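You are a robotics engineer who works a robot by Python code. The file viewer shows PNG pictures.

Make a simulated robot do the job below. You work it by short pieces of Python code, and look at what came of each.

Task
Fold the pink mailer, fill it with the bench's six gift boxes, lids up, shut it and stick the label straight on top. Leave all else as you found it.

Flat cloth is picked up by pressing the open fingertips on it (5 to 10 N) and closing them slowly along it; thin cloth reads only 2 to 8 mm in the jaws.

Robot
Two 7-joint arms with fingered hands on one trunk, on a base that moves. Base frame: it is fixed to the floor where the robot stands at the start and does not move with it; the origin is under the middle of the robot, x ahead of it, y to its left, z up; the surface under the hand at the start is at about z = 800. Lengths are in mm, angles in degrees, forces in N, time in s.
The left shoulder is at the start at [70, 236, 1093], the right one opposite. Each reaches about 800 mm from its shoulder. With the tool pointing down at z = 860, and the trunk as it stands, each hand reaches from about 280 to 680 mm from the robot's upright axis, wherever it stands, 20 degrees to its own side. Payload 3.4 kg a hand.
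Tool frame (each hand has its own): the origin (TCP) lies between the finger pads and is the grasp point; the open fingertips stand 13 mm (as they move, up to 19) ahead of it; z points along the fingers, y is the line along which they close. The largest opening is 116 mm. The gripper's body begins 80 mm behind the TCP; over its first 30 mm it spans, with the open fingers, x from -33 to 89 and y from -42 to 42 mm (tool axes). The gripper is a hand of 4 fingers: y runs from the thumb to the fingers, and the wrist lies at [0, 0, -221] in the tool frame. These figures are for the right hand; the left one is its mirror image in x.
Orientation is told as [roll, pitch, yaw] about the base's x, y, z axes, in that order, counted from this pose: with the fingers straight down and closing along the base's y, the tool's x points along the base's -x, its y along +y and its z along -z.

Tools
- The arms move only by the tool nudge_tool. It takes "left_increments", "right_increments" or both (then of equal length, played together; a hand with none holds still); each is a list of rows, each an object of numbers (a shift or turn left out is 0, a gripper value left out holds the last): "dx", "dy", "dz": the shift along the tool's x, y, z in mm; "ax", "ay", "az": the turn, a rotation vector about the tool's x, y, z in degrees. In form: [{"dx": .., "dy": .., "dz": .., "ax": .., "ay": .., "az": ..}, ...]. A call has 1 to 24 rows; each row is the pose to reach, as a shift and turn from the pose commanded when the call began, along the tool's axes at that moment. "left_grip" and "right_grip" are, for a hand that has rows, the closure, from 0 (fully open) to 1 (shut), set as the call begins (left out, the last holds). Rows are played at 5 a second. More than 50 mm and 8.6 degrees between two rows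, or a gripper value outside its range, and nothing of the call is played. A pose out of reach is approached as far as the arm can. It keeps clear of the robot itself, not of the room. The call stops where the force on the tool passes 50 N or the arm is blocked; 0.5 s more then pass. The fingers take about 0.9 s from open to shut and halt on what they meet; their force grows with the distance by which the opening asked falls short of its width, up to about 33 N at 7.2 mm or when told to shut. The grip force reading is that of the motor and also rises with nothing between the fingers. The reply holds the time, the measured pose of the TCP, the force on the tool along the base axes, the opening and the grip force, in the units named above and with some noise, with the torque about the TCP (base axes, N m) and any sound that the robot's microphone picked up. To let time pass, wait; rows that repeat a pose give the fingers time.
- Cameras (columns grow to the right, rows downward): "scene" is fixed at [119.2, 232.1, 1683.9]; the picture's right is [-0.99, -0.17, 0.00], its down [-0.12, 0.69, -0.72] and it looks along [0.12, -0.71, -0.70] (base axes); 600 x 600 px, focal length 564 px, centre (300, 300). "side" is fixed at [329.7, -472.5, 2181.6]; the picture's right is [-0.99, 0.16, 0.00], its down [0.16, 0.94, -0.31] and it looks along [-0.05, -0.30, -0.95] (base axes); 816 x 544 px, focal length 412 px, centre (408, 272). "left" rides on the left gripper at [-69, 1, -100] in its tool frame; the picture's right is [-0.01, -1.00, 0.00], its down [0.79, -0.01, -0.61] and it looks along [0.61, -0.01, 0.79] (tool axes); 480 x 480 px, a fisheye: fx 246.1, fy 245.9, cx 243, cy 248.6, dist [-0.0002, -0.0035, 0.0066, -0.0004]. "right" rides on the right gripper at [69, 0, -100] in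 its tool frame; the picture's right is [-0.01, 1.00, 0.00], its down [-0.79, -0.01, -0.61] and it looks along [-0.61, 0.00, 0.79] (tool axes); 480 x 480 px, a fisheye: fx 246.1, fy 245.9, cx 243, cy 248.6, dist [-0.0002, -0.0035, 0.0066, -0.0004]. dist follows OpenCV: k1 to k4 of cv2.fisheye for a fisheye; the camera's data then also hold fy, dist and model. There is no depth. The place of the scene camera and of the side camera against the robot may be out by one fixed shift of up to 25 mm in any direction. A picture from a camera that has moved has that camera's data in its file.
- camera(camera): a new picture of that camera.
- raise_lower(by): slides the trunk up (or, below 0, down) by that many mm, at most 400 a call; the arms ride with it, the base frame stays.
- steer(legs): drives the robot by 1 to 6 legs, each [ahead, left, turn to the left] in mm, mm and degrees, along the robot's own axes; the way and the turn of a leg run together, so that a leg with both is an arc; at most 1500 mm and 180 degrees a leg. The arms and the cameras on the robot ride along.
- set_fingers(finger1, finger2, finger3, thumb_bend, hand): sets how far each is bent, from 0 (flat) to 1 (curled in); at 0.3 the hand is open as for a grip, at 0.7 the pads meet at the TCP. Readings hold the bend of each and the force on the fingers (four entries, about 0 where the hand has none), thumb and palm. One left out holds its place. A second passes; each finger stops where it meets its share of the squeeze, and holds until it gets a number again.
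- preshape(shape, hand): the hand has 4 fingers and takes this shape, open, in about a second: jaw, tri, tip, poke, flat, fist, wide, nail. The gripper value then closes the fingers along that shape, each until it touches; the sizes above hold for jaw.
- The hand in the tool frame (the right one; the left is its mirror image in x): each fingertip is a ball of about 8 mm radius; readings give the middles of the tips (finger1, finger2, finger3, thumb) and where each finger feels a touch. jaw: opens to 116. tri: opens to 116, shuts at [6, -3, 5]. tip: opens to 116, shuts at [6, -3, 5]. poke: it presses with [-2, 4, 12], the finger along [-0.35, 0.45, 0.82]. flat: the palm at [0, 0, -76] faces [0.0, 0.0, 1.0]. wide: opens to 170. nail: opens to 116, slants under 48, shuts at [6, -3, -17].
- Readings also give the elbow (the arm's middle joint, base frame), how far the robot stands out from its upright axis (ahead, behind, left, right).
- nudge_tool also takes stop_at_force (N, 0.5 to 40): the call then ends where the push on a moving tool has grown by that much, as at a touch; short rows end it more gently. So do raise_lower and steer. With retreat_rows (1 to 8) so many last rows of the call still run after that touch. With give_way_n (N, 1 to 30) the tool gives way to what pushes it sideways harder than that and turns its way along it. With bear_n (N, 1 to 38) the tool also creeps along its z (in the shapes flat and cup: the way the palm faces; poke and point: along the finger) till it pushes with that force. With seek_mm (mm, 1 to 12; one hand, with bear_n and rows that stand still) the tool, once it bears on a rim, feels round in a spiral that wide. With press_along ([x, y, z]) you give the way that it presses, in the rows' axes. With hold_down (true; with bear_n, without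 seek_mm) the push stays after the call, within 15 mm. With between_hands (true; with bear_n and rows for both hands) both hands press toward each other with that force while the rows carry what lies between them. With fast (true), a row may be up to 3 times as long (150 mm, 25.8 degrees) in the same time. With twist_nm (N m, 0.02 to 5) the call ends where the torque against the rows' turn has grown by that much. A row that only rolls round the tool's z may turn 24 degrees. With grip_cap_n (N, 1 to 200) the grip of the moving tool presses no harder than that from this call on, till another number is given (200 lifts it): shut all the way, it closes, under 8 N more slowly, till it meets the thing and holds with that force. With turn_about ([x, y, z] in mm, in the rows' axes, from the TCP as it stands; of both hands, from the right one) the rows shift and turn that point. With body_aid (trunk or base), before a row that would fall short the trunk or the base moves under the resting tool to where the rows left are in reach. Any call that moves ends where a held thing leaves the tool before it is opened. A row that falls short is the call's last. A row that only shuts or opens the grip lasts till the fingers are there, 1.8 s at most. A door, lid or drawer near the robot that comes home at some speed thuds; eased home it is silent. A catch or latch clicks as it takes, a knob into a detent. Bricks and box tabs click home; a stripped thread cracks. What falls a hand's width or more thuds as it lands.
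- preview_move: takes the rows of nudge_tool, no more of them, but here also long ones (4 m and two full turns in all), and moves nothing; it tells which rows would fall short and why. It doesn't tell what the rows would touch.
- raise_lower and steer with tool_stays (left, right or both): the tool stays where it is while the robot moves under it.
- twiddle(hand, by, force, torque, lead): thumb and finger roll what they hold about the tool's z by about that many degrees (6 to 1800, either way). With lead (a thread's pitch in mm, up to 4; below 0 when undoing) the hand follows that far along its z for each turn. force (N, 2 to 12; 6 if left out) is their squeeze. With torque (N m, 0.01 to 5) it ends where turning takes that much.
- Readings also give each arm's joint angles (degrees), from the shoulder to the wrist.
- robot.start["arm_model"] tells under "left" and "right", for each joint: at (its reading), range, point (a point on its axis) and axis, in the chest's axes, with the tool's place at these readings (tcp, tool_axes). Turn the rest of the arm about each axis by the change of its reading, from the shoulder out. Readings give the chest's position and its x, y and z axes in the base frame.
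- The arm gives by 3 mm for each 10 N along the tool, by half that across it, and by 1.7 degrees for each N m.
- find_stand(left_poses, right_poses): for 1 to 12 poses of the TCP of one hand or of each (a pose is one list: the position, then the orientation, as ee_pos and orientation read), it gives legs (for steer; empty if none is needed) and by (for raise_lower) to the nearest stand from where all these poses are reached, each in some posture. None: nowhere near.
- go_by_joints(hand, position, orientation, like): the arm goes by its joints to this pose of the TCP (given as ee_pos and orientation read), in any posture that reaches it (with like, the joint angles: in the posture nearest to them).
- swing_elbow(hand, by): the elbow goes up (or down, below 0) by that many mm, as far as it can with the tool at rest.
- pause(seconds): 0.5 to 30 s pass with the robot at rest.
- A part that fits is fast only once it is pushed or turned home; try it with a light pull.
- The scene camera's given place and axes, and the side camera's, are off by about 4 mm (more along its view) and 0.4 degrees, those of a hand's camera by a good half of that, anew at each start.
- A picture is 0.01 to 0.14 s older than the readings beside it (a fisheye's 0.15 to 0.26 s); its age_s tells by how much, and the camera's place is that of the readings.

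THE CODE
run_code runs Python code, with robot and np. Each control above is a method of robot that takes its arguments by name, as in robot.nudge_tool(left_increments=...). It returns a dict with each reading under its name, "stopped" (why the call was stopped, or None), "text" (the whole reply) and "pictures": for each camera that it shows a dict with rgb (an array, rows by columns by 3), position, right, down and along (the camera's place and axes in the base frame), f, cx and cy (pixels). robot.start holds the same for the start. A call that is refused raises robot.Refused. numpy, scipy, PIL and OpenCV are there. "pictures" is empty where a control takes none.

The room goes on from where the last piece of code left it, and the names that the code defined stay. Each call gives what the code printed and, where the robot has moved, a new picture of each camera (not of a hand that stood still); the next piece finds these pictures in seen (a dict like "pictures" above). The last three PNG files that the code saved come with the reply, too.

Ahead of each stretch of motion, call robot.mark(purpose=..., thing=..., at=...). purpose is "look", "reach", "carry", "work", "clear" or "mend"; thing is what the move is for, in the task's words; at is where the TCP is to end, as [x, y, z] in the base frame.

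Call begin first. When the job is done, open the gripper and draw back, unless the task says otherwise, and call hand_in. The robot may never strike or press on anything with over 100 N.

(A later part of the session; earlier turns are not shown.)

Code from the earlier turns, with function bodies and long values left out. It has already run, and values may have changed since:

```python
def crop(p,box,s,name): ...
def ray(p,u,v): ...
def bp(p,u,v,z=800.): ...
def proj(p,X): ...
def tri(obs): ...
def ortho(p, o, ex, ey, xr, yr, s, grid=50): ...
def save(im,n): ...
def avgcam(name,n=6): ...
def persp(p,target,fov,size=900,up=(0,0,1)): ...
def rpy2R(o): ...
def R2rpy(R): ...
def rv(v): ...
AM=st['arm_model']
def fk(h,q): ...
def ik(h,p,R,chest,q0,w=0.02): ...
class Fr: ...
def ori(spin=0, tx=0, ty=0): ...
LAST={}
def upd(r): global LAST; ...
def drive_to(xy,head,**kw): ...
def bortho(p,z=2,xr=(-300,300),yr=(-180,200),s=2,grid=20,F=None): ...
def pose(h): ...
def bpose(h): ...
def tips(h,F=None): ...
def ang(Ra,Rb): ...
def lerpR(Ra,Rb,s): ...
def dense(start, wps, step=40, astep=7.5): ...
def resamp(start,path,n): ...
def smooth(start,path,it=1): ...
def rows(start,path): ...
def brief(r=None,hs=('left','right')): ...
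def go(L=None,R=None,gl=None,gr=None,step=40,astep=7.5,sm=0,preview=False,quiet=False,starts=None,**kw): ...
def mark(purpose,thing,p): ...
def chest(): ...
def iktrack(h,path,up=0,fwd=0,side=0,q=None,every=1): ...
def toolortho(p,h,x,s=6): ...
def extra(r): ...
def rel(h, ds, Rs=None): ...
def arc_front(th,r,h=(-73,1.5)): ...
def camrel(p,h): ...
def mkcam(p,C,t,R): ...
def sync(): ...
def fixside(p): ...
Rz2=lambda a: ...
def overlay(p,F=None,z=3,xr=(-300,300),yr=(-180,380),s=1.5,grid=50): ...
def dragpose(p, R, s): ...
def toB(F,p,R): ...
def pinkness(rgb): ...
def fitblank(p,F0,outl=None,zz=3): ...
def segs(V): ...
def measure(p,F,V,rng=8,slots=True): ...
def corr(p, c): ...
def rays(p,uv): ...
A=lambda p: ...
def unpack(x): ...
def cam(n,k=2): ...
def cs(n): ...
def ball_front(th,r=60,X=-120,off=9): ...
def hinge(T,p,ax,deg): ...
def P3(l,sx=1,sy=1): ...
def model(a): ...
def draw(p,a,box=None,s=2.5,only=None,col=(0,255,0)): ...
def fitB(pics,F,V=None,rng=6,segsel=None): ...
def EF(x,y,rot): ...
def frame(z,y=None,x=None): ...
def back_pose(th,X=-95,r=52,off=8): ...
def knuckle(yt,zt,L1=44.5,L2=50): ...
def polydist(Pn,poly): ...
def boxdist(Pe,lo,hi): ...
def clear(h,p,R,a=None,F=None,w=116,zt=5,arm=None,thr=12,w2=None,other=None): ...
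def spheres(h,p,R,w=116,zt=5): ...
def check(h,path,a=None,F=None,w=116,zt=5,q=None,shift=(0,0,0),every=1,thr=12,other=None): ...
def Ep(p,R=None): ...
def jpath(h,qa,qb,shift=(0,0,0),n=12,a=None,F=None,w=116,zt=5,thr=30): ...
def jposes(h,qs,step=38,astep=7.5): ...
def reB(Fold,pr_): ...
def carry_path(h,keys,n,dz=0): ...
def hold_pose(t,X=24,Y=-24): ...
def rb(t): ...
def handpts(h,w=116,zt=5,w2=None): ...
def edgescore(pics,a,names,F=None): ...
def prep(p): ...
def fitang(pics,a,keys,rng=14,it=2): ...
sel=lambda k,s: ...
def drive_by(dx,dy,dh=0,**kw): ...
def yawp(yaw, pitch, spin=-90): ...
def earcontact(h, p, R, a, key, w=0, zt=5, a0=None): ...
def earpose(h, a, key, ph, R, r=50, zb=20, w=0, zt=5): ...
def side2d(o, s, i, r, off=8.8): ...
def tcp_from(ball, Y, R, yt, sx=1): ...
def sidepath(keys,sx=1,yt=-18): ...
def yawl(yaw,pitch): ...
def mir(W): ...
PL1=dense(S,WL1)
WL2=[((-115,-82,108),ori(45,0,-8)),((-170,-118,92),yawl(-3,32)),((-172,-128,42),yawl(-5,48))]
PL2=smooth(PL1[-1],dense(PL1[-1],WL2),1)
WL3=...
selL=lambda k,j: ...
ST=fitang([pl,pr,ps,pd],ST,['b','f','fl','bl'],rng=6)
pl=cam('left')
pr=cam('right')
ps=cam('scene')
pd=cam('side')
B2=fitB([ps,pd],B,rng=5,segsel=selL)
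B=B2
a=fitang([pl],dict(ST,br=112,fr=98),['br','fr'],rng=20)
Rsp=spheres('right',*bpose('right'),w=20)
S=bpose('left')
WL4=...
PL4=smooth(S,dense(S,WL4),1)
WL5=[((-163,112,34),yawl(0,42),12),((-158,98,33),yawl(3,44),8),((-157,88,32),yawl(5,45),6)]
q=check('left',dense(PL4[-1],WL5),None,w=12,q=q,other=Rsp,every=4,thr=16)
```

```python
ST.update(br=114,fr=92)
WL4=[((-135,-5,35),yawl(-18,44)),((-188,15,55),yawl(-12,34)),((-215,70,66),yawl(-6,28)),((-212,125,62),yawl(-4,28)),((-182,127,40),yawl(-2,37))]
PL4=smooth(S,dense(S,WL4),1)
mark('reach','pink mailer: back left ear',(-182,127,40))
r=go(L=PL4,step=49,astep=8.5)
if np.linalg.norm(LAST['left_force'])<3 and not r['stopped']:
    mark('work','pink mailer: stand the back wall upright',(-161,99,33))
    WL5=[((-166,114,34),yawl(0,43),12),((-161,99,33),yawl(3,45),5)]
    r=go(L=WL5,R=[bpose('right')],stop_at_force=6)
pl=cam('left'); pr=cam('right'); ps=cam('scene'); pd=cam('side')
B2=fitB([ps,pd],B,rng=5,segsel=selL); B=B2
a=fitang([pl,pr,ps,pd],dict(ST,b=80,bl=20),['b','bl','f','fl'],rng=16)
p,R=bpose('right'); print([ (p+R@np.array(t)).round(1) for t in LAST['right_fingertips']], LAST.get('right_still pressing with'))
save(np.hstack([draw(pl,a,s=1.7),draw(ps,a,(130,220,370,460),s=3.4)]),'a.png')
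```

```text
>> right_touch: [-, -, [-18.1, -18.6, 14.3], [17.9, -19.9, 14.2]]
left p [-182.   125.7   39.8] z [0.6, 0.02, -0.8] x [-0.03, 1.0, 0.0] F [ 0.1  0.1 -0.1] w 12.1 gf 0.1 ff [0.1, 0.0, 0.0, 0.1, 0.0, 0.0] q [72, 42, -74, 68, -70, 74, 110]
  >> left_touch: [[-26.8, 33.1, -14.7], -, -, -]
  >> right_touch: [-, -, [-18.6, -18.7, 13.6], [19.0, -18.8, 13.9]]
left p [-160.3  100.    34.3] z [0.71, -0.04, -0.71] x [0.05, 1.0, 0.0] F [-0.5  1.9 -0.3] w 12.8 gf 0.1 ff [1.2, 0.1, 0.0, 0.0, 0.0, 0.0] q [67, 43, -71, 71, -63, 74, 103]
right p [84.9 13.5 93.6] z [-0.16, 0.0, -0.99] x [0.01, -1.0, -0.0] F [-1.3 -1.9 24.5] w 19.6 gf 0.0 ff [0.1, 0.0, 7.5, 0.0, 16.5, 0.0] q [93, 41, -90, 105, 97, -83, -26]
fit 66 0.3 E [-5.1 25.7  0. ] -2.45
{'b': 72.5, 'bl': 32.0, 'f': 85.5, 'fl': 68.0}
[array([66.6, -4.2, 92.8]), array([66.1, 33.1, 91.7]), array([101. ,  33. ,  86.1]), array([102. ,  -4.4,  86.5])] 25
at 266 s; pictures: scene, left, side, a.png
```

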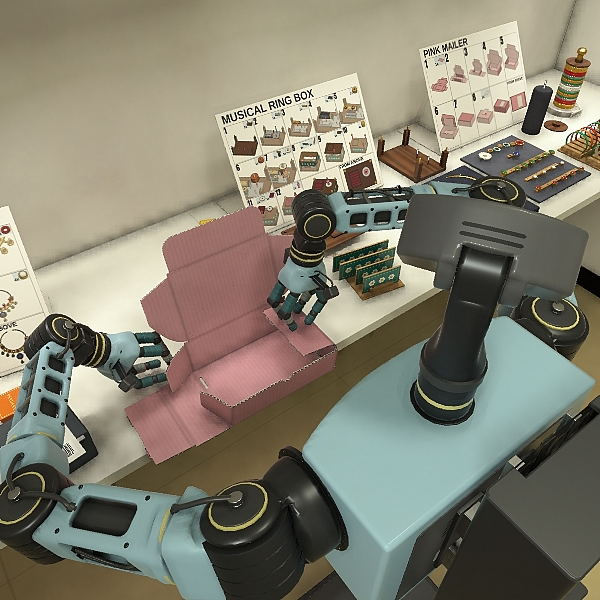

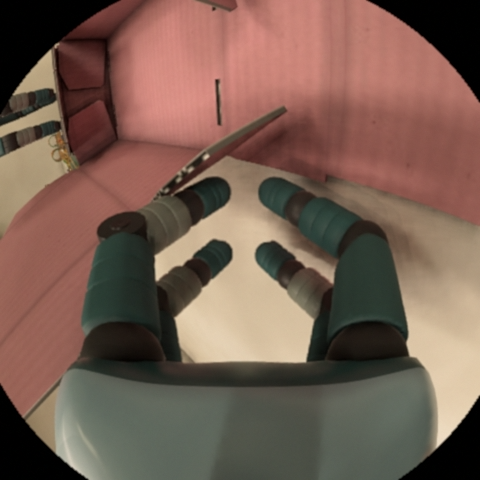

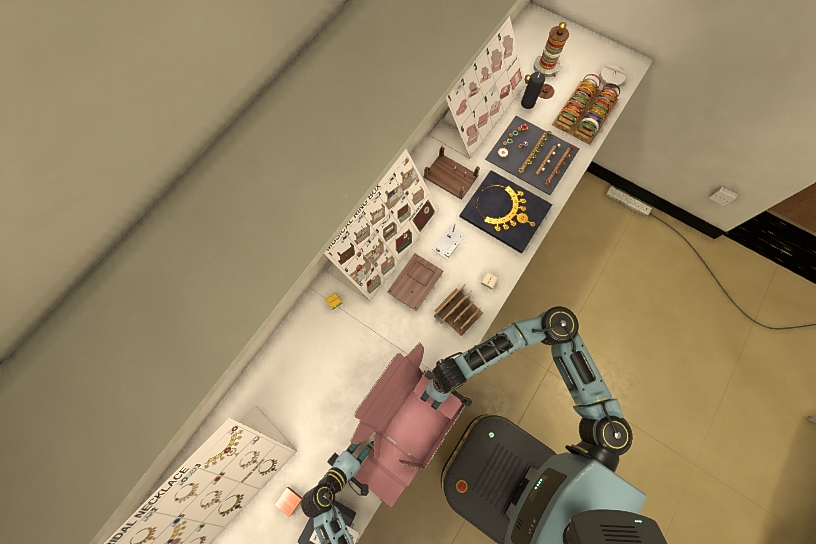

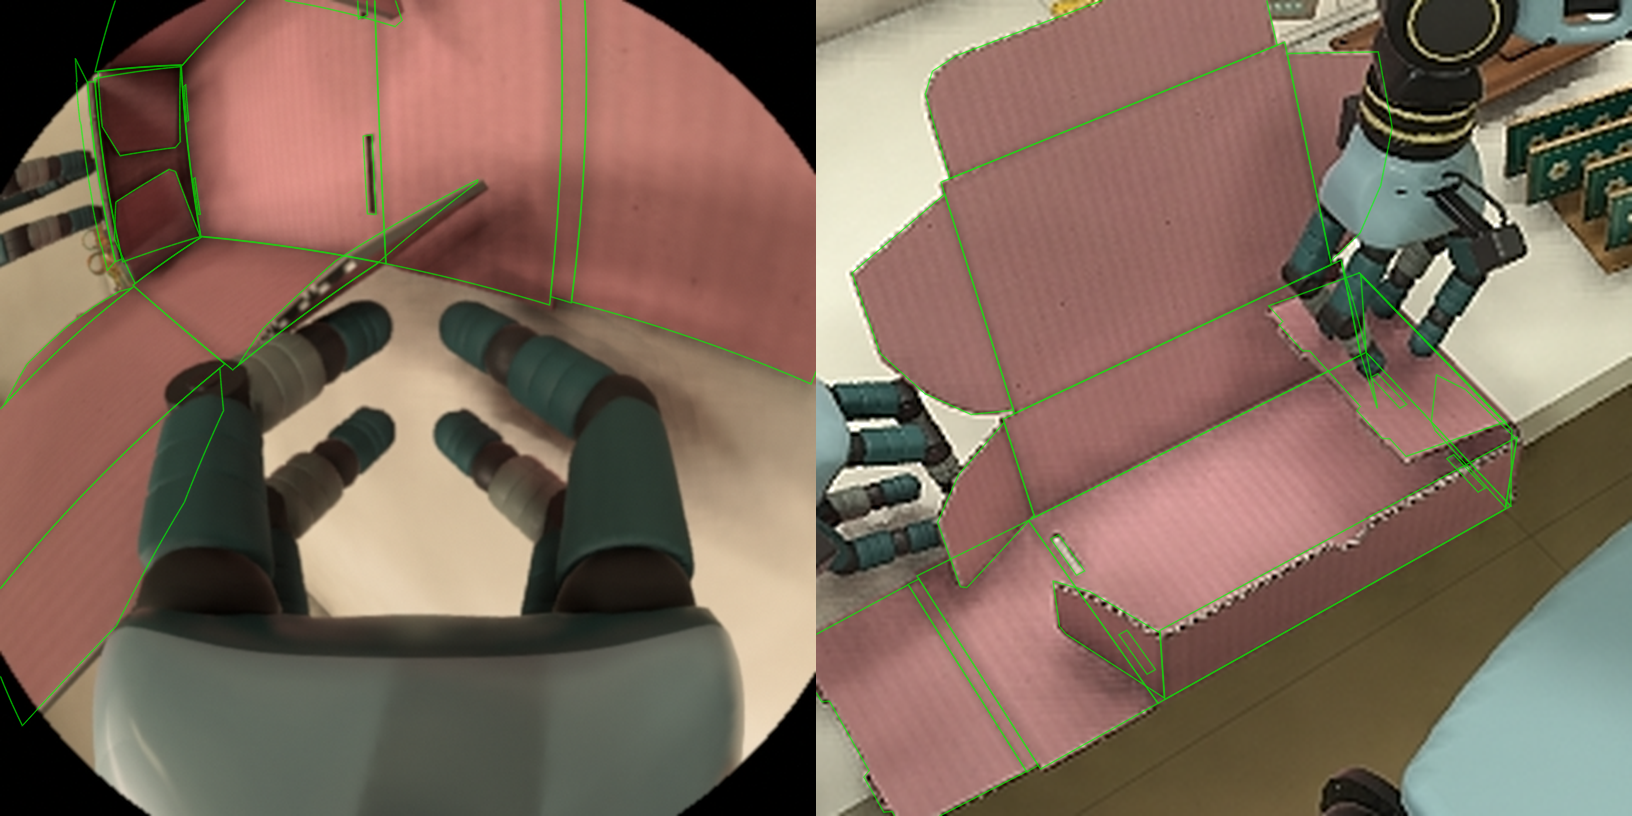

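```python
print('still pressing' , r.get('right_still pressing with'))
ST.update(a); Rsp=spheres('right',*bpose('right'),w=20); S=bpose('left')
WL6=[((-164,86,32),yawl(4,45),15),((-158,62,31),yawl(6,46),15),((-146,40,31),yawl(10,47),15),((-128,27,31),yawl(12,48),15),((-112,25,31),None,12),((-100,27,31),None,7)]
PL6=dense(S,WL6)
for p,R in PL6[::2]+PL6[-1:]:
    c=earcontact('left',p,R,ST,'bl',w=12); print(p.round(),c,{k:v for k,v in clear('left',p,R,dict(ST,bl=c[0] if c else -5),w=12,other=Rsp,thr=5).items() if not k.endswith('-bl')})
q=check('left',PL6,None,w=12,other=Rsp,every=40,thr=7)
bad=[clear('left',p,R,None,w=12,thr=10) for p,R in PL6]; bad=[k for d in bad for k in d if 'printer' in k]; print(bad)
if not bad:
    mark('work','pink mailer: fold the back left ear in',(-100,27,31))
    r=go(L=PL6,stop_at_force=7)
    pl=cam('left'); pr=cam('right'); ps=cam('scene'); pd=cam('side')
    B=fitB([ps,pd],B,rng=4,segsel=selL)
    a=fitang([pl,pr,ps,pd],dict(ST,bl=132),['b','bl','f','fl'],rng=10)
    brief(hs=['right'])
    save(np.hstack([draw(pl,a,s=1.7),draw(ps,a,(130,220,370,460),s=3.4)]),'a.png')
```

```text
still pressing None
[-162.   93.   33.] (np.float64(36.0), 'fing', 46, 59, np.float64(-10.5)) {}
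[-161.   74.   32.] (np.float64(51.5), 'fing', 55, 52, np.float64(-10.7)) {}
[-152.   51.   31.] (np.float64(69.5), 'tip', 59, 21, np.float64(-9.5)) {}
[-137.   34.   31.] (np.float64(91.5), 'tip', 33, 27, np.float64(-9.3)) {}
[-120.   26.   31.] (np.float64(115.0), 'tip', 41, 25, np.float64(-9.4)) {}
[-106.   26.   31.] (np.float64(130.5), 'tip', 46, 25, np.float64(-9.3)) {}
[-100.   27.   31.] (np.float64(136.5), 'tip', 48, 25, np.float64(-9.2)) {}
0 [-162.   93.   33.] [66, 44, -71, 73, -63, 73, 103]  {}
11 [-100.   27.   31.] [62, 46, -72, 88, -63, 69, 106]  {}
[]
  >> left_touch: [-, [23.4, 15.9, 14.9], -, -]
  >> right_touch: [-, -, [-18.7, -18.8, 13.4], [18.5, -19.6, 14.5]]
left p [-100.5   26.    30.7] z [0.73, -0.15, -0.67] x [0.2, 0.98, -0.01] F [-0.2 -0.2  0.4] w 12.8 gf 0.2 ff [0.0, 0.7, 0.1, 0.0, 0.0, 0.0] q [62, 46, -71, 88, -63, 69, 106]
fit 49 0.37 E [-5.2 23.2  0. ] -2.95
{'b': 72.0, 'bl': 138.0, 'f': 88.0, 'fl': 66.5}
right p [84.4 17.6 93.5] z [-0.16, -0.0, -0.99] x [0.02, -1.0, 0.0] F [-2.3 -0.5 23.1] w 20.2 gf 0.1 ff [0.0, 0.1, 6.8, 0.0, 16.8, 0.1] q [93, 41, -90, 105, 97, -83, -26]
at 271 s; pictures: scene, left, side, a.png
```

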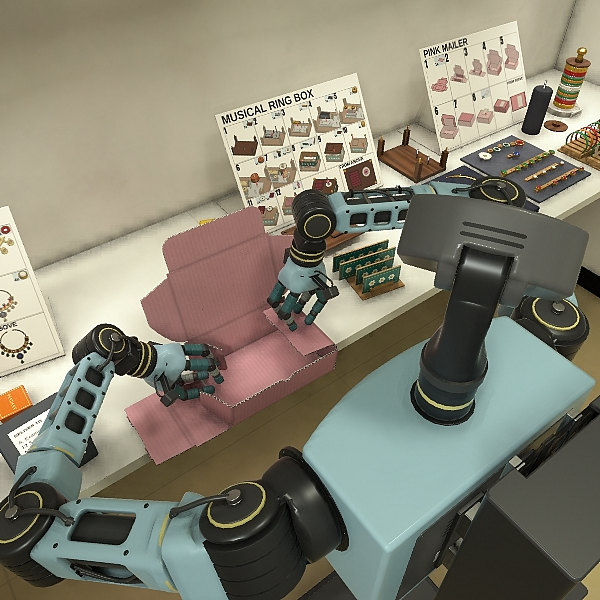

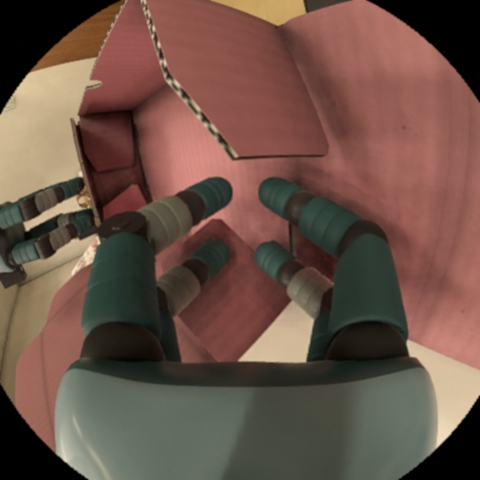

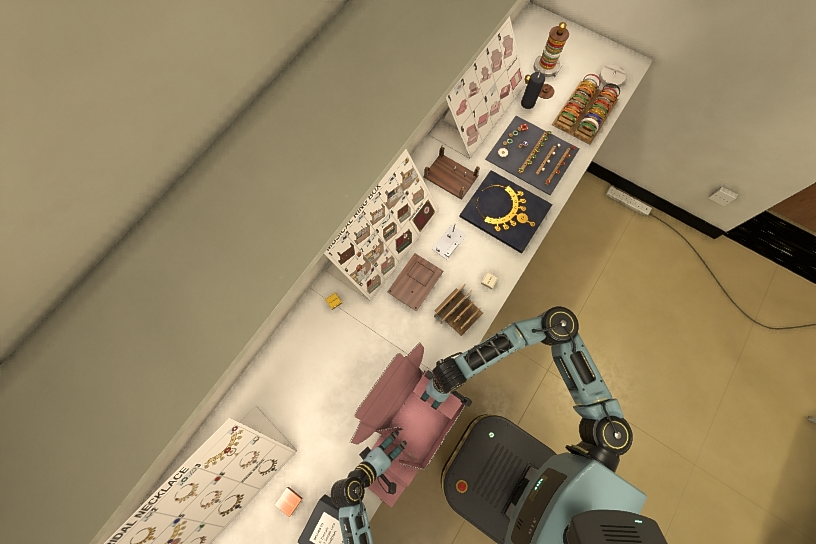

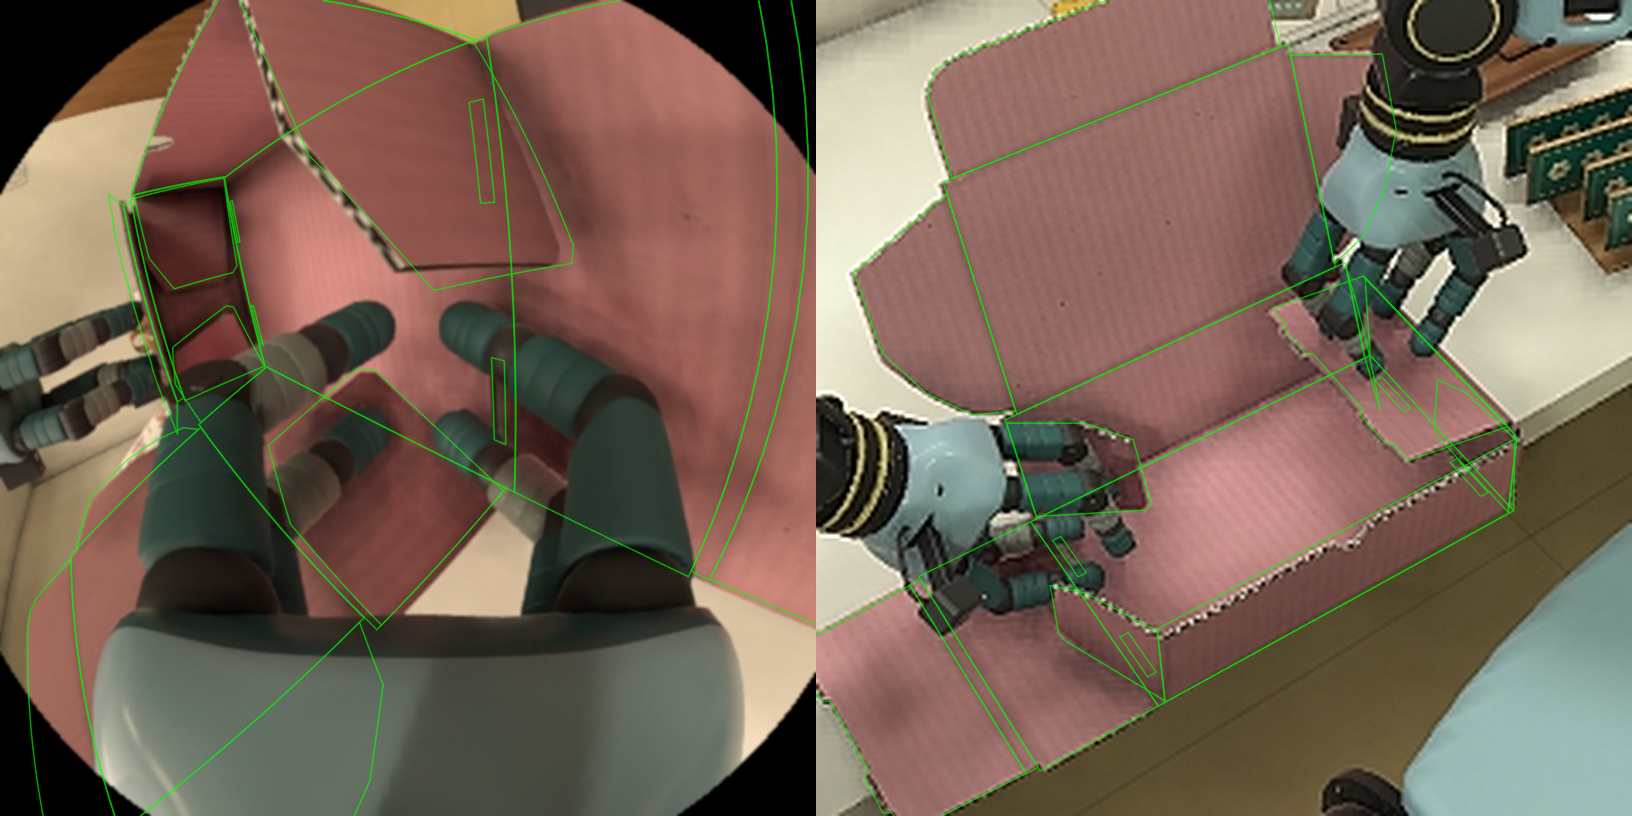

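```python
B=EF(-5.1,25.4,-2.5); ST.update(bl=66,b=72,f=85,fl=67)
Rsp=spheres('right',*bpose('right'),w=20); S=bpose('left')
Rl=yawl(0,56)
def tcpL(ball,Y,R,yt):
    v=R@np.array([0,yt,5.]); return np.array([ball[0]-v[0],Y,ball[1]-v[2]])
print(Rl@[0,-14,5])
pA=tcpL((-119,90),21,Rl,-14); pB=tcpL((-119,70.5),6,Rl,-14); print(pA,pB)
WL7=[((-135,27,38),yawl(10,44)),((-166,28,66),yawl(6,42)),((-160,24,110),yawl(2,50)),(pA,Rl)]
PL7=smooth(S,dense(S,WL7,30),1)
q=check('left',PL7,ST,w=12,other=Rsp,every=3,thr=10)
q=check('left',[(pB,Rl)],dict(ST,b=87),w=12,q=q,other=Rsp,thr=14)
for b in (72,76,80,84,87,90):
    print(b,[round(clear('left',pB+(pA-pB)*f,Rl,dict(ST,b=b),w=12,thr=50).get('fing-bl',99)) for f in (1,.75,.5,.25,0)])
```

```text
[ -3.7   0.  -14.4]
[-115.3   21.   104.4] [-115.3    6.    84.9]
0 [-118.   27.   34.] [63, 49, -71, 90, -64, 70, 107]  {'fing-bl': -4, 'tip-bl': -3, 'tip-ol': 10}
1 [-135.   27.   41.] [64, 51, -71, 91, -65, 71, 108]  {'fing-bl': 0, 'tip-bl': -2}
2 [-150.   28.   52.] [65, 54, -71, 93, -65, 72, 110]  {'fing-bl': -7, 'tip-bl': -7}
3 [-161.   27.   68.] [67, 56, -70, 95, -65, 72, 113]  {'fing-bl': 9, 'tip-bl': 2}
6 [-138.   22.  107.] [64, 60, -66, 100, -56, 65, 115]  {}
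7 [-115.   21.  104.] [62, 58, -66, 102, -56, 61, 116]  {'fing-bl': 8}
0 [-115.    6.   85.] [59, 60, -67, 105, -56, 58, 114]  {'fing-fl': 3, 'tip-fl': 12, 'fing-bl': -1, 'tip-bl': 7}
72 [8, 5, 1, -3, -5]
76 [9, 6, 2, -1, -4]
80 [10, 6, 3, 0, -2]
84 [12, 7, 4, 1, -2]
87 [14, 9, 4, 1, -1]
90 [15, 11, 6, 2, -1]
at 271 s; pictures: none, as the robot has not moved
```

```python
Rl=rv([-14,0,0])@yawl(0,56); off=Rl@np.array([19,-14,5.])
pA=np.array([-119,35,89])-off; pB=np.array([-119,18,67.5])-off; print(pA,pB)
WL7=[((-135,27,38),yawl(10,44)),((-166,28,66),yawl(6,42)),((-158,24,112),rv([-8,0,0])@yawl(2,50)),(pA,Rl)]
PL7=smooth(S,dense(S,WL7,30),1)
q=check('left',PL7,ST,w=12,other=Rsp,every=30,thr=8)
q=check('left',[(pB,Rl)],dict(ST,b=87),w=12,q=q,other=Rsp,thr=14)
for b in (72,76,80,84,87,90):
    print(b,[round(clear('left',pB+(pA-pB)*f,Rl,dict(ST,b=b),w=12,thr=50).get('fing-bl',99)) for f in (1,.75,.5,.25,0)])
mark('reach','pink mailer: top edge of the back left ear',pA)
r=go(L=PL7,step=49,astep=8.5)
pl=cam('left'); pr=cam('right'); ps=cam('scene'); pd=cam('side')
B2=fitB([ps,pd],B,rng=4,segsel=selL)
a=fitang([pl,pr,ps,pd],ST,['b','bl','f','fl'],rng=10)
brief(hs=['right'])
save(np.hstack([draw(pl,a,s=1.7),draw(ps,a,(130,220,370,460),s=3.4)]),'a.png')
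```

```text
[-115.3   20.   107.6] [-115.3    3.    86.1]
0 [-118.   27.   34.] [63, 49, -71, 90, -64, 70, 107]  {'fing-bl': -4, 'tip-bl': -3}
1 [-135.   27.   41.] [64, 51, -71, 91, -65, 71, 108]  {'fing-bl': 0, 'tip-bl': -2}
2 [-150.   28.   52.] [65, 54, -71, 93, -65, 72, 110]  {'fing-bl': -7, 'tip-bl': -7}
3 [-161.   27.   68.] [67, 56, -70, 95, -65, 72, 113]  {'tip-bl': 2}
7 [-115.   20.  108.] [64, 53, -67, 93, -51, 70, 124]  {}
0 [-115.    3.   86.] [61, 56, -68, 97, -52, 67, 122]  {'fing-fl': 6, 'tip-fl': 12, 'fing-bl': 0, 'tip-bl': 9}
72 [9, 4, -1, -3, -1]
76 [10, 6, 2, -3, -4]
80 [10, 7, 3, 0, -4]
84 [11, 7, 4, 1, -1]
87 [12, 8, 5, 2, 0]
90 [14, 9, 5, 2, 0]
  >> right_touch: [-, -, [-18.6, -20.3, 13.1], [20.3, -19.7, 13.5]]
left p [-115.2   19.2  106.9] z [0.83, -0.14, -0.54] x [0.01, 0.97, -0.24] F [-0.1  0.4 -0.3] w 13.2 gf 0.1 ff [0.0, 0.1, 0.1, 0.0, 0.1, 0.0] q [64, 53, -67, 94, -52, 70, 123]
fit 35 0.26 E [-4.9 24.3  0. ] -2.72
{'b': 73.0, 'bl': 69.0, 'f': 85.0, 'fl': 68.5}
right p [84.8 14.6 93.6] z [-0.16, 0.0, -0.99] x [0.01, -1.0, -0.0] F [-0.4 -1.8 23.8] w 19.2 gf 0.1 ff [0.0, 0.1, 12.8, 0.1, 11.4, 0.0] q [93, 41, -90, 105, 97, -83, -25]
at 273 s; pictures: scene, left, side, a.png
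```

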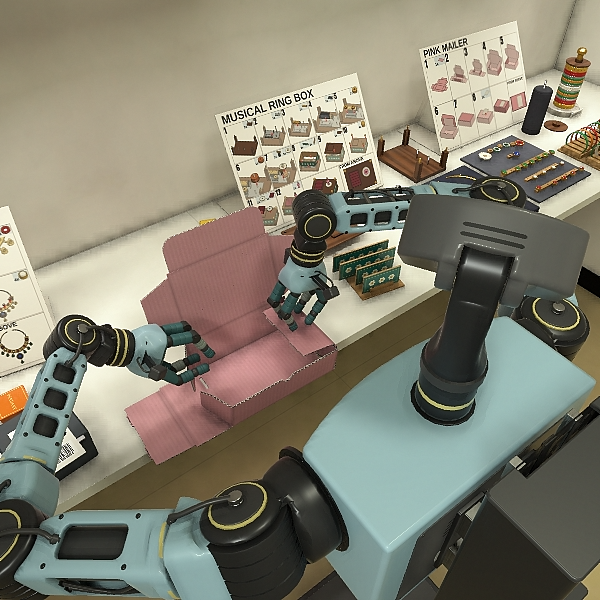

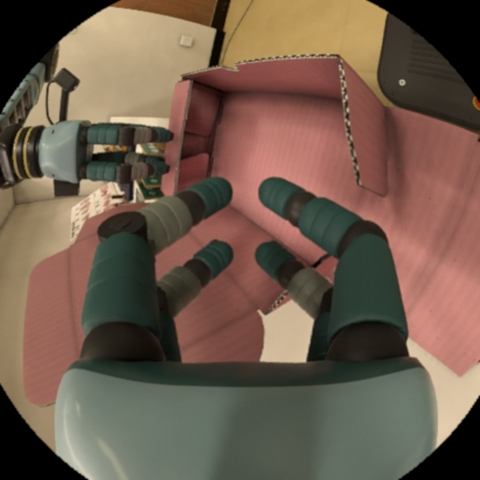

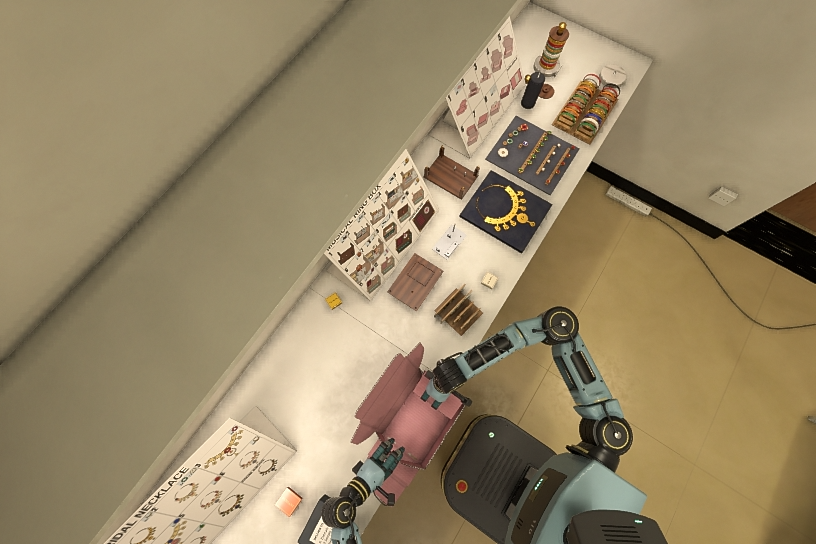

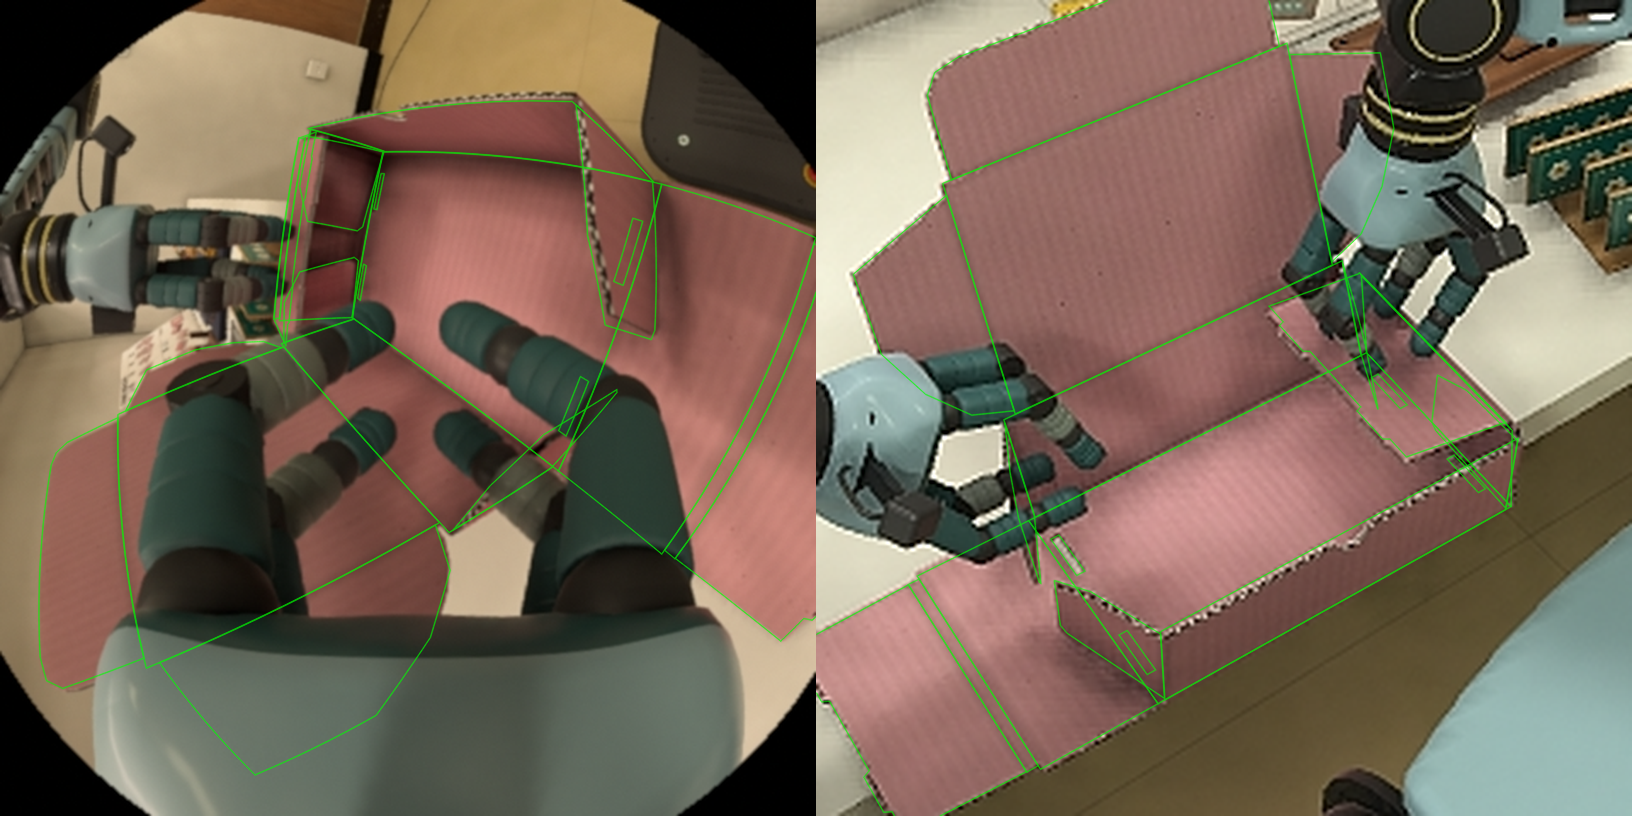

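```python
p,R=bpose('left')
WL8=[(np.array([-119,35,80])-off,Rl,6),(np.array([-119,28,73])-off,Rl,4),(np.array([-119,21,67.5])-off,Rl,4)]
mark('work','pink mailer: stand the back wall upright',WL8[-1][0])
r=go(L=WL8,stop_at_force=14)
pl=cam('left'); pr=cam('right'); ps=cam('scene'); pd=cam('side')
B2=fitB([ps,pd],B,rng=4,segsel=selL)
a=fitang([pl,pr,ps,pd],dict(ST,b=84,bl=69,sr=70,ir=25),['b','bl','f','fl','ir','sr','or','br'],rng=14)
brief(hs=['right']);p,R=bpose('right'); print([ (p+R@np.array(t)).round(1) for t in LAST['right_fingertips']])
save(np.hstack([draw(pl,a,s=1.7),draw(ps,a,(130,220,370,460),s=3.4)]),'a.png')
save(np.hstack([draw(pr,a,s=1.7),draw(pl,a,(130,50,270,220),s=4.8)]),'b.png')
```

```text
>> left_touch: [-, -, [23.9, -29.9, -6.5], -]
  >> right_touch: [-, -, [-18.8, -21.3, 13.8], [18.2, -20.9, 14.1]]
left p [-115.3    7.5   86.5] z [0.83, -0.13, -0.54] x [-0.01, 0.97, -0.25] F [-1.1 -1.8  4.3] w 12.5 gf 0.0 ff [0.0, 0.0, 4.9, 0.1, 0.0, 0.1] q [61, 56, -68, 97, -52, 67, 122]
fit 39 0.31 E [-4.7 24.7  0. ] -2.64
{'b': 83.5, 'bl': 67.5, 'f': 85.0, 'fl': 62.5, 'ir': 23.5, 'sr': 69.0, 'or': 93.0, 'br': 120.0}
right p [84.4 15.6 90.3] z [-0.16, -0.0, -0.99] x [0.01, -1.0, 0.0] F [-1.4 -0.4 15.7] w 21.5 gf 0.0 ff [0.1, 0.0, 5.3, 0.0, 10.5, 0.0] q [93, 41, -90, 105, 97, -82, -26]
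[array([66.6, -2.9, 89.6]), array([65.9, 34.4, 88.3]), array([102.8,  35.1,  82.2]), array([102.6,  -1.6,  82.1])]
at 275 s; pictures: scene, right, left, side, a.png, b.png
```

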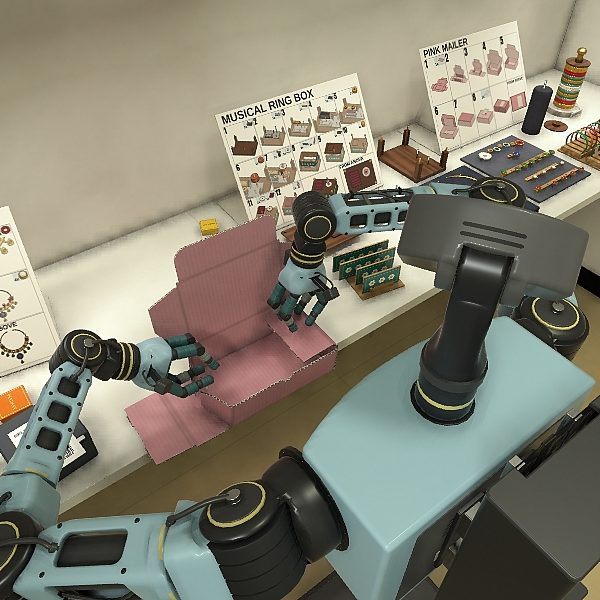

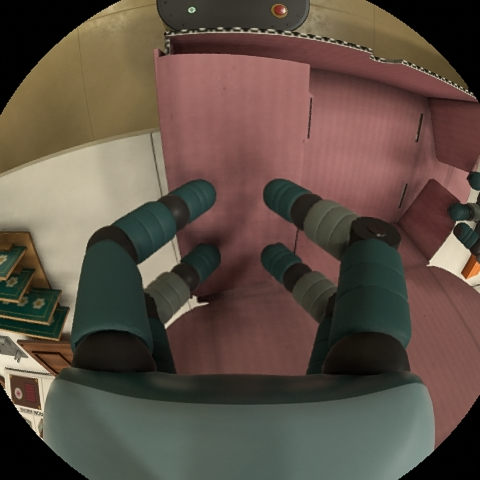

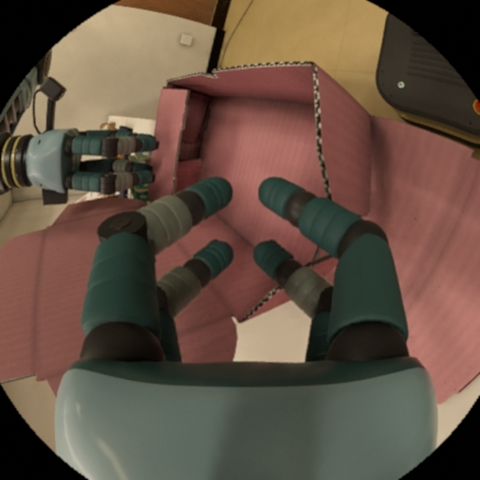

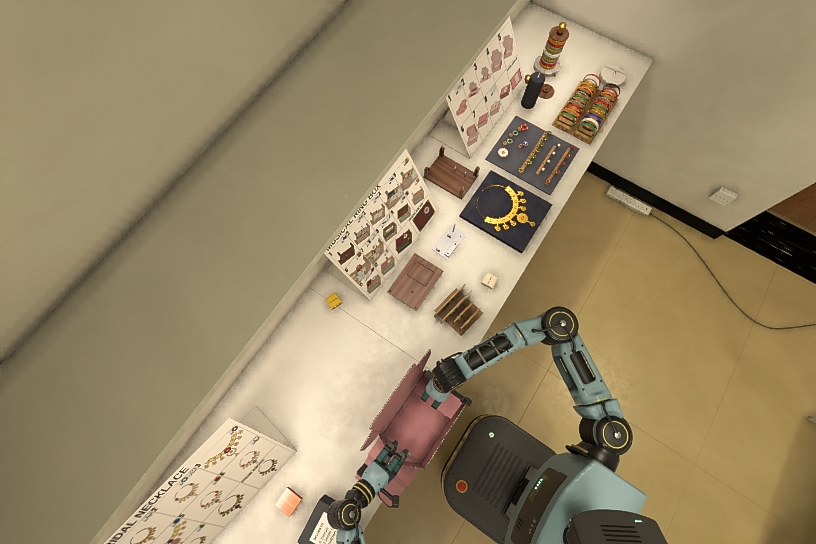

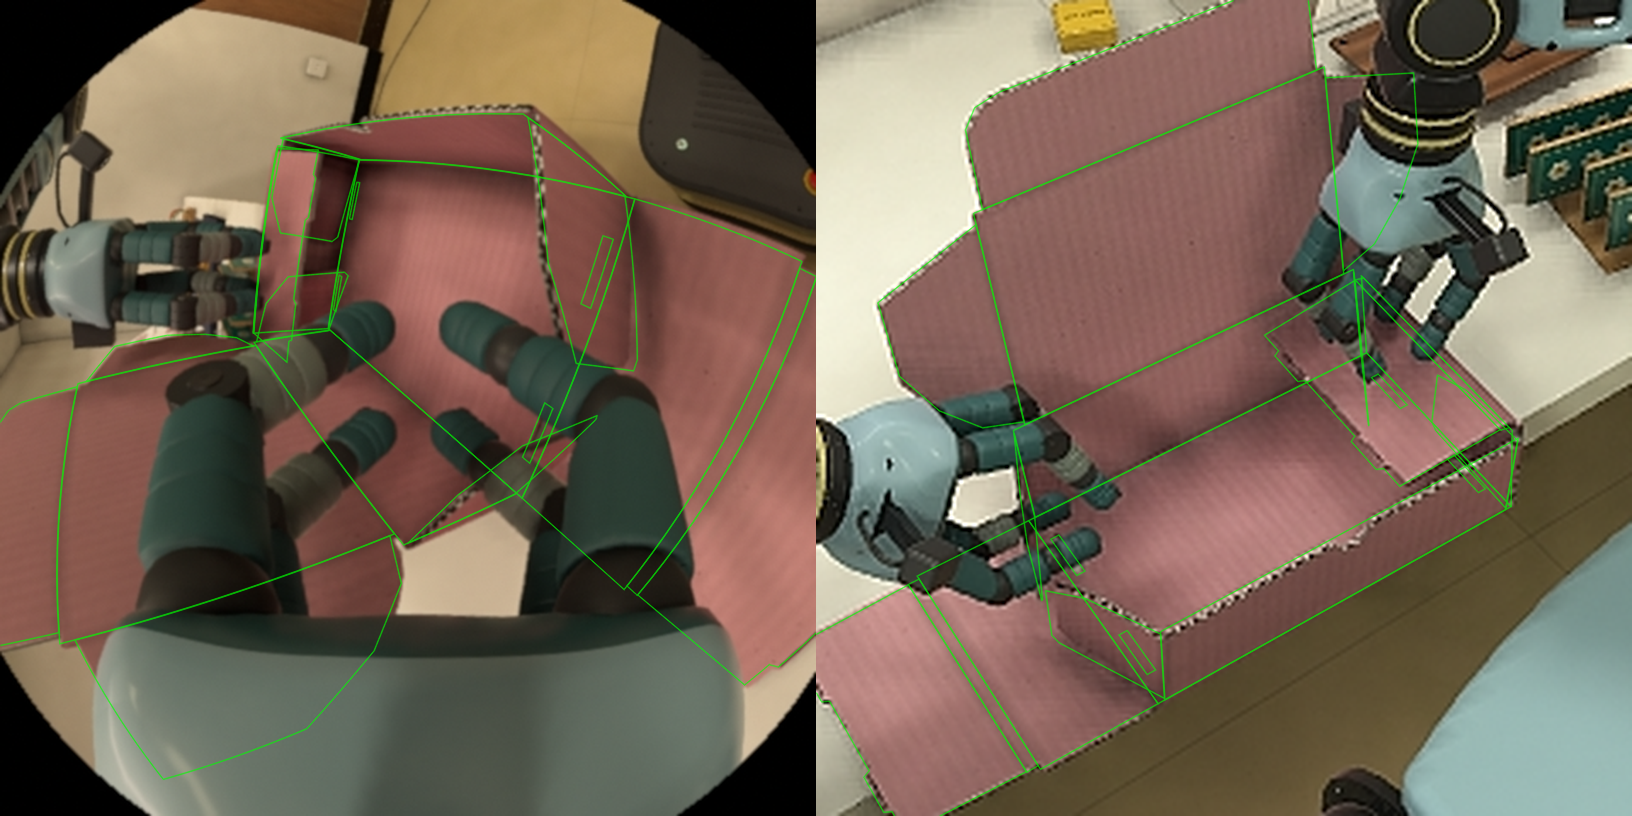

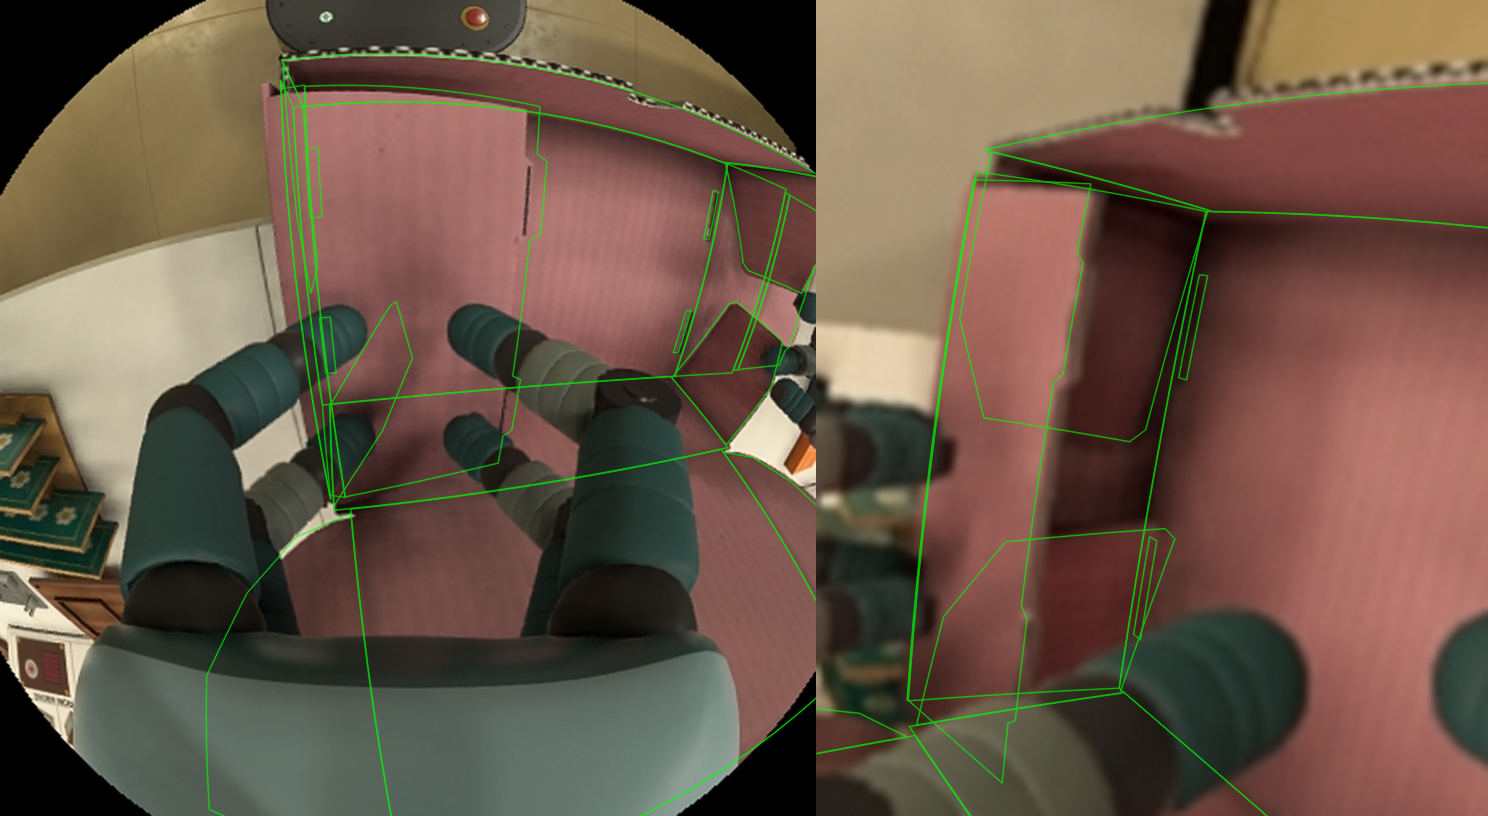

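```python
B=EF(-4.9,25.0,-2.6); ST.update(a); ST.update({'or':88,'sr':72,'ir':29,'br':108,'fl':68})
print(AM['right']['range'],AM['left']['range'])
a=fitang([pl,pr,ps],ST,['or','ir','sr','br'],rng=8)
Lsp=spheres('left',*bpose('left'),w=12)
def hp(ball,pt,yt,Y=8,sx=1):
    R=ori(-90*sx,0,pt*sx); return (tcp_from(ball,Y,R,yt,sx),R)
def ballsXZ(w,hw):
    p,R=w; return [(p+R@[0,y,5])[[0,2]].round() for y in (hw,-hw)]
Q1=[hp((103,82.5),-2,-18,14),hp((103,83),-12,-18,13),hp((67,73),-17,18,12)]
Q2=[hp((66,73),-15,32,11),hp((66,71),-5,32,10),hp((64,66),3,32,9),hp((61.5,56),4,32,8),hp((61.3,43),4,32,8)]
for w in Q1: print(ballsXZ(w,18))
for w in Q2: print(ballsXZ(w,32))
q=check('right',Q1+Q2,dict(ST,b=87),w=[20]*3+[48]*5,other=Lsp,thr=8)
r=go(R=Q1+Q2,preview=True)
```

```text
[[-66.0, 170.0], [-23.0, 147.0], [-147.0, 147.0], [2.0, 144.0], [-164.0, 164.0], [-115.0, 115.0], [-172.0, 172.0]] [[-66.0, 170.0], [-23.0, 147.0], [-147.0, 147.0], [2.0, 144.0], [-164.0, 164.0], [-115.0, 115.0], [-172.0, 172.0]]
{'or': 88.5, 'ir': 27.0, 'sr': 72.0, 'br': 106.5}
[array([67., 81.]), array([103.,  82.])]
[array([68., 76.]), array([103.,  83.])]
[array([67., 73.]), array([101.,  84.])]
[array([66., 73.]), array([128.,  90.])]
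[array([66., 71.]), array([130.,  77.])]
[array([64., 66.]), array([128.,  63.])]
[array([62., 56.]), array([125.,  52.])]
[array([61., 43.]), array([125.,  39.])]
0 [85. 14. 87.] [96, 34, -94, 101, 94, -90, -21]  {'tip-br': 7, 'tip-sr': 5, 'tip-ir': 2}
1 [84. 13. 84.] [98, 26, -98, 97, 93, -96, -18]  {'tip-br': 8, 'tip-sr': 5, 'tip-ir': 3}
2 [83. 12. 83.] [98, 22, -99, 95, 92, -99, -17]  {'tip-br': 8, 'tip-sr': 6, 'tip-ir': 6}
3 [96. 11. 86.] [99, 26, -99, 98, 93, -98, -18]  {}
4 [97. 10. 79.] [96, 34, -96, 103, 93, -91, -20]  {'tip-or': 4, 'tip-sr': 4}
5 [96.  9. 69.] [93, 40, -94, 106, 93, -84, -23]  {'fing-or': 6, 'tip-or': 1, 'fing-sr': 6, 'tip-sr': 4, 'tip-ir': 8}
6 [94.  8. 59.] [92, 40, -95, 106, 92, -82, -23]  {'tip-fr': 7, 'fing-or': 4, 'tip-or': -1, 'fing-sr': 6, 'fing-ir': 1, 'tip-ir': 7}
7 [94.  8. 46.] [91, 40, -96, 106, 91, -81, -23]  {'tip-fr': 7, 'fing-or': 4, 'tip-or': -1, 'fing-ir': -4}
12 rows; every row is in reach
right fingertips at the last pose, as now bent (base frame): [[227.0, -482.0, 837.0], [254.0, -509.0, 837.0], [228.0, -535.0, 833.0], [202.0, -509.0, 833.0]]
at 275 s; pictures: scene, side
```

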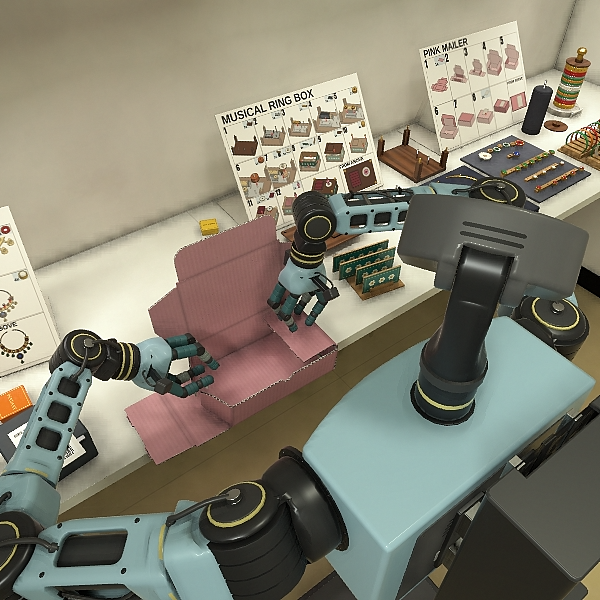

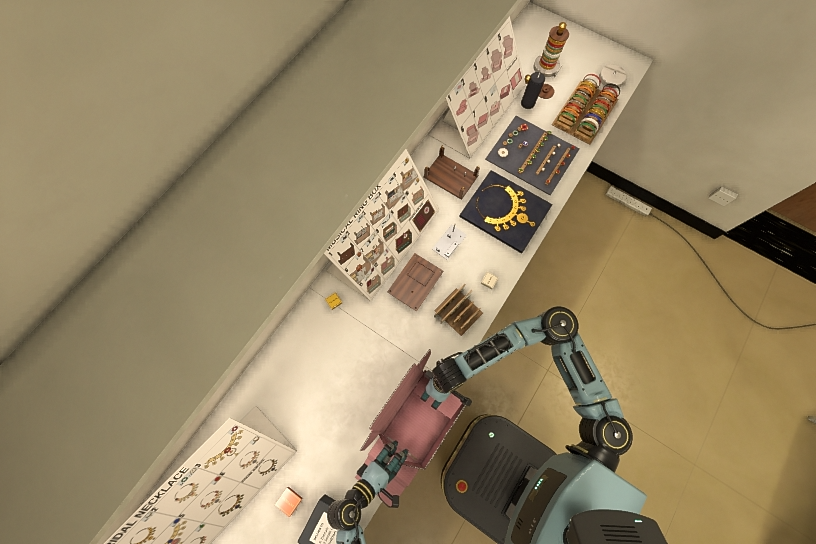

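```python
ST.update(a)
pR,RR=bpose('right'); pL,RL=bpose('left')
Q1=[hp((103,78),-2,-18,15.5),hp((103,80),-12,-18,15.5),hp((67,72.5),-17,18,15.5)]
mark('work','pink mailer: roll the right inner wall down',hp((61.3,43),4,32,15)[0])
r=go(R=Q1,L=[(pL+[0,-2.5,-2.5],RL)],starts={'right':(pR+[0,0,-5],RR)},stop_at_force=14)
p,R=bpose('right'); print([ (p+R@np.array(t)).round(1) for t in LAST['right_fingertips']])
pl=cam('left'); pr=cam('right'); ps=cam('scene'); pd=cam('side')
a=fitang([pl,pr,ps],dict(ST,b=86),['b','or','ir','sr','br'],rng=8)
save(np.hstack([draw(pr,a,s=1.7),draw(pl,a,(130,50,270,220),s=4.8)]),'b.png')
```

```text
>> right_touch: [[18.4, 20.2, 14.2], [-18.6, 20.5, 14.3], -, -]
left p [-115.1    3.9   82.6] z [0.83, -0.13, -0.54] x [-0.01, 0.97, -0.25] F [-0.2 -0.5 -0.1] w 12.4 gf 0.1 ff [0.1, 0.1, 0.3, 0.0, 0.0, 0.0] q [60, 56, -68, 98, -52, 67, 122]
right p [83.2 16.1 82.1] z [0.28, -0.0, -0.96] x [-0.01, -1.0, 0.0] F [ 0.1 -1.   2.1] w 18.6 gf 0.1 ff [1.2, 0.8, 0.1, 0.0, 0.2, 0.0] q [99, 22, -99, 95, 93, -99, -17]
[array([66.9, -2.3, 72.4]), array([67.9, 35.3, 72. ]), array([102.1,  34.9,  82.3]), array([102.6,  -3. ,  81.7])]
{'b': 88.0, 'or': 89.5, 'ir': 27.0, 'sr': 72.0, 'br': 115.0}
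at 278 s; pictures: scene, right, left, side, b.png
```

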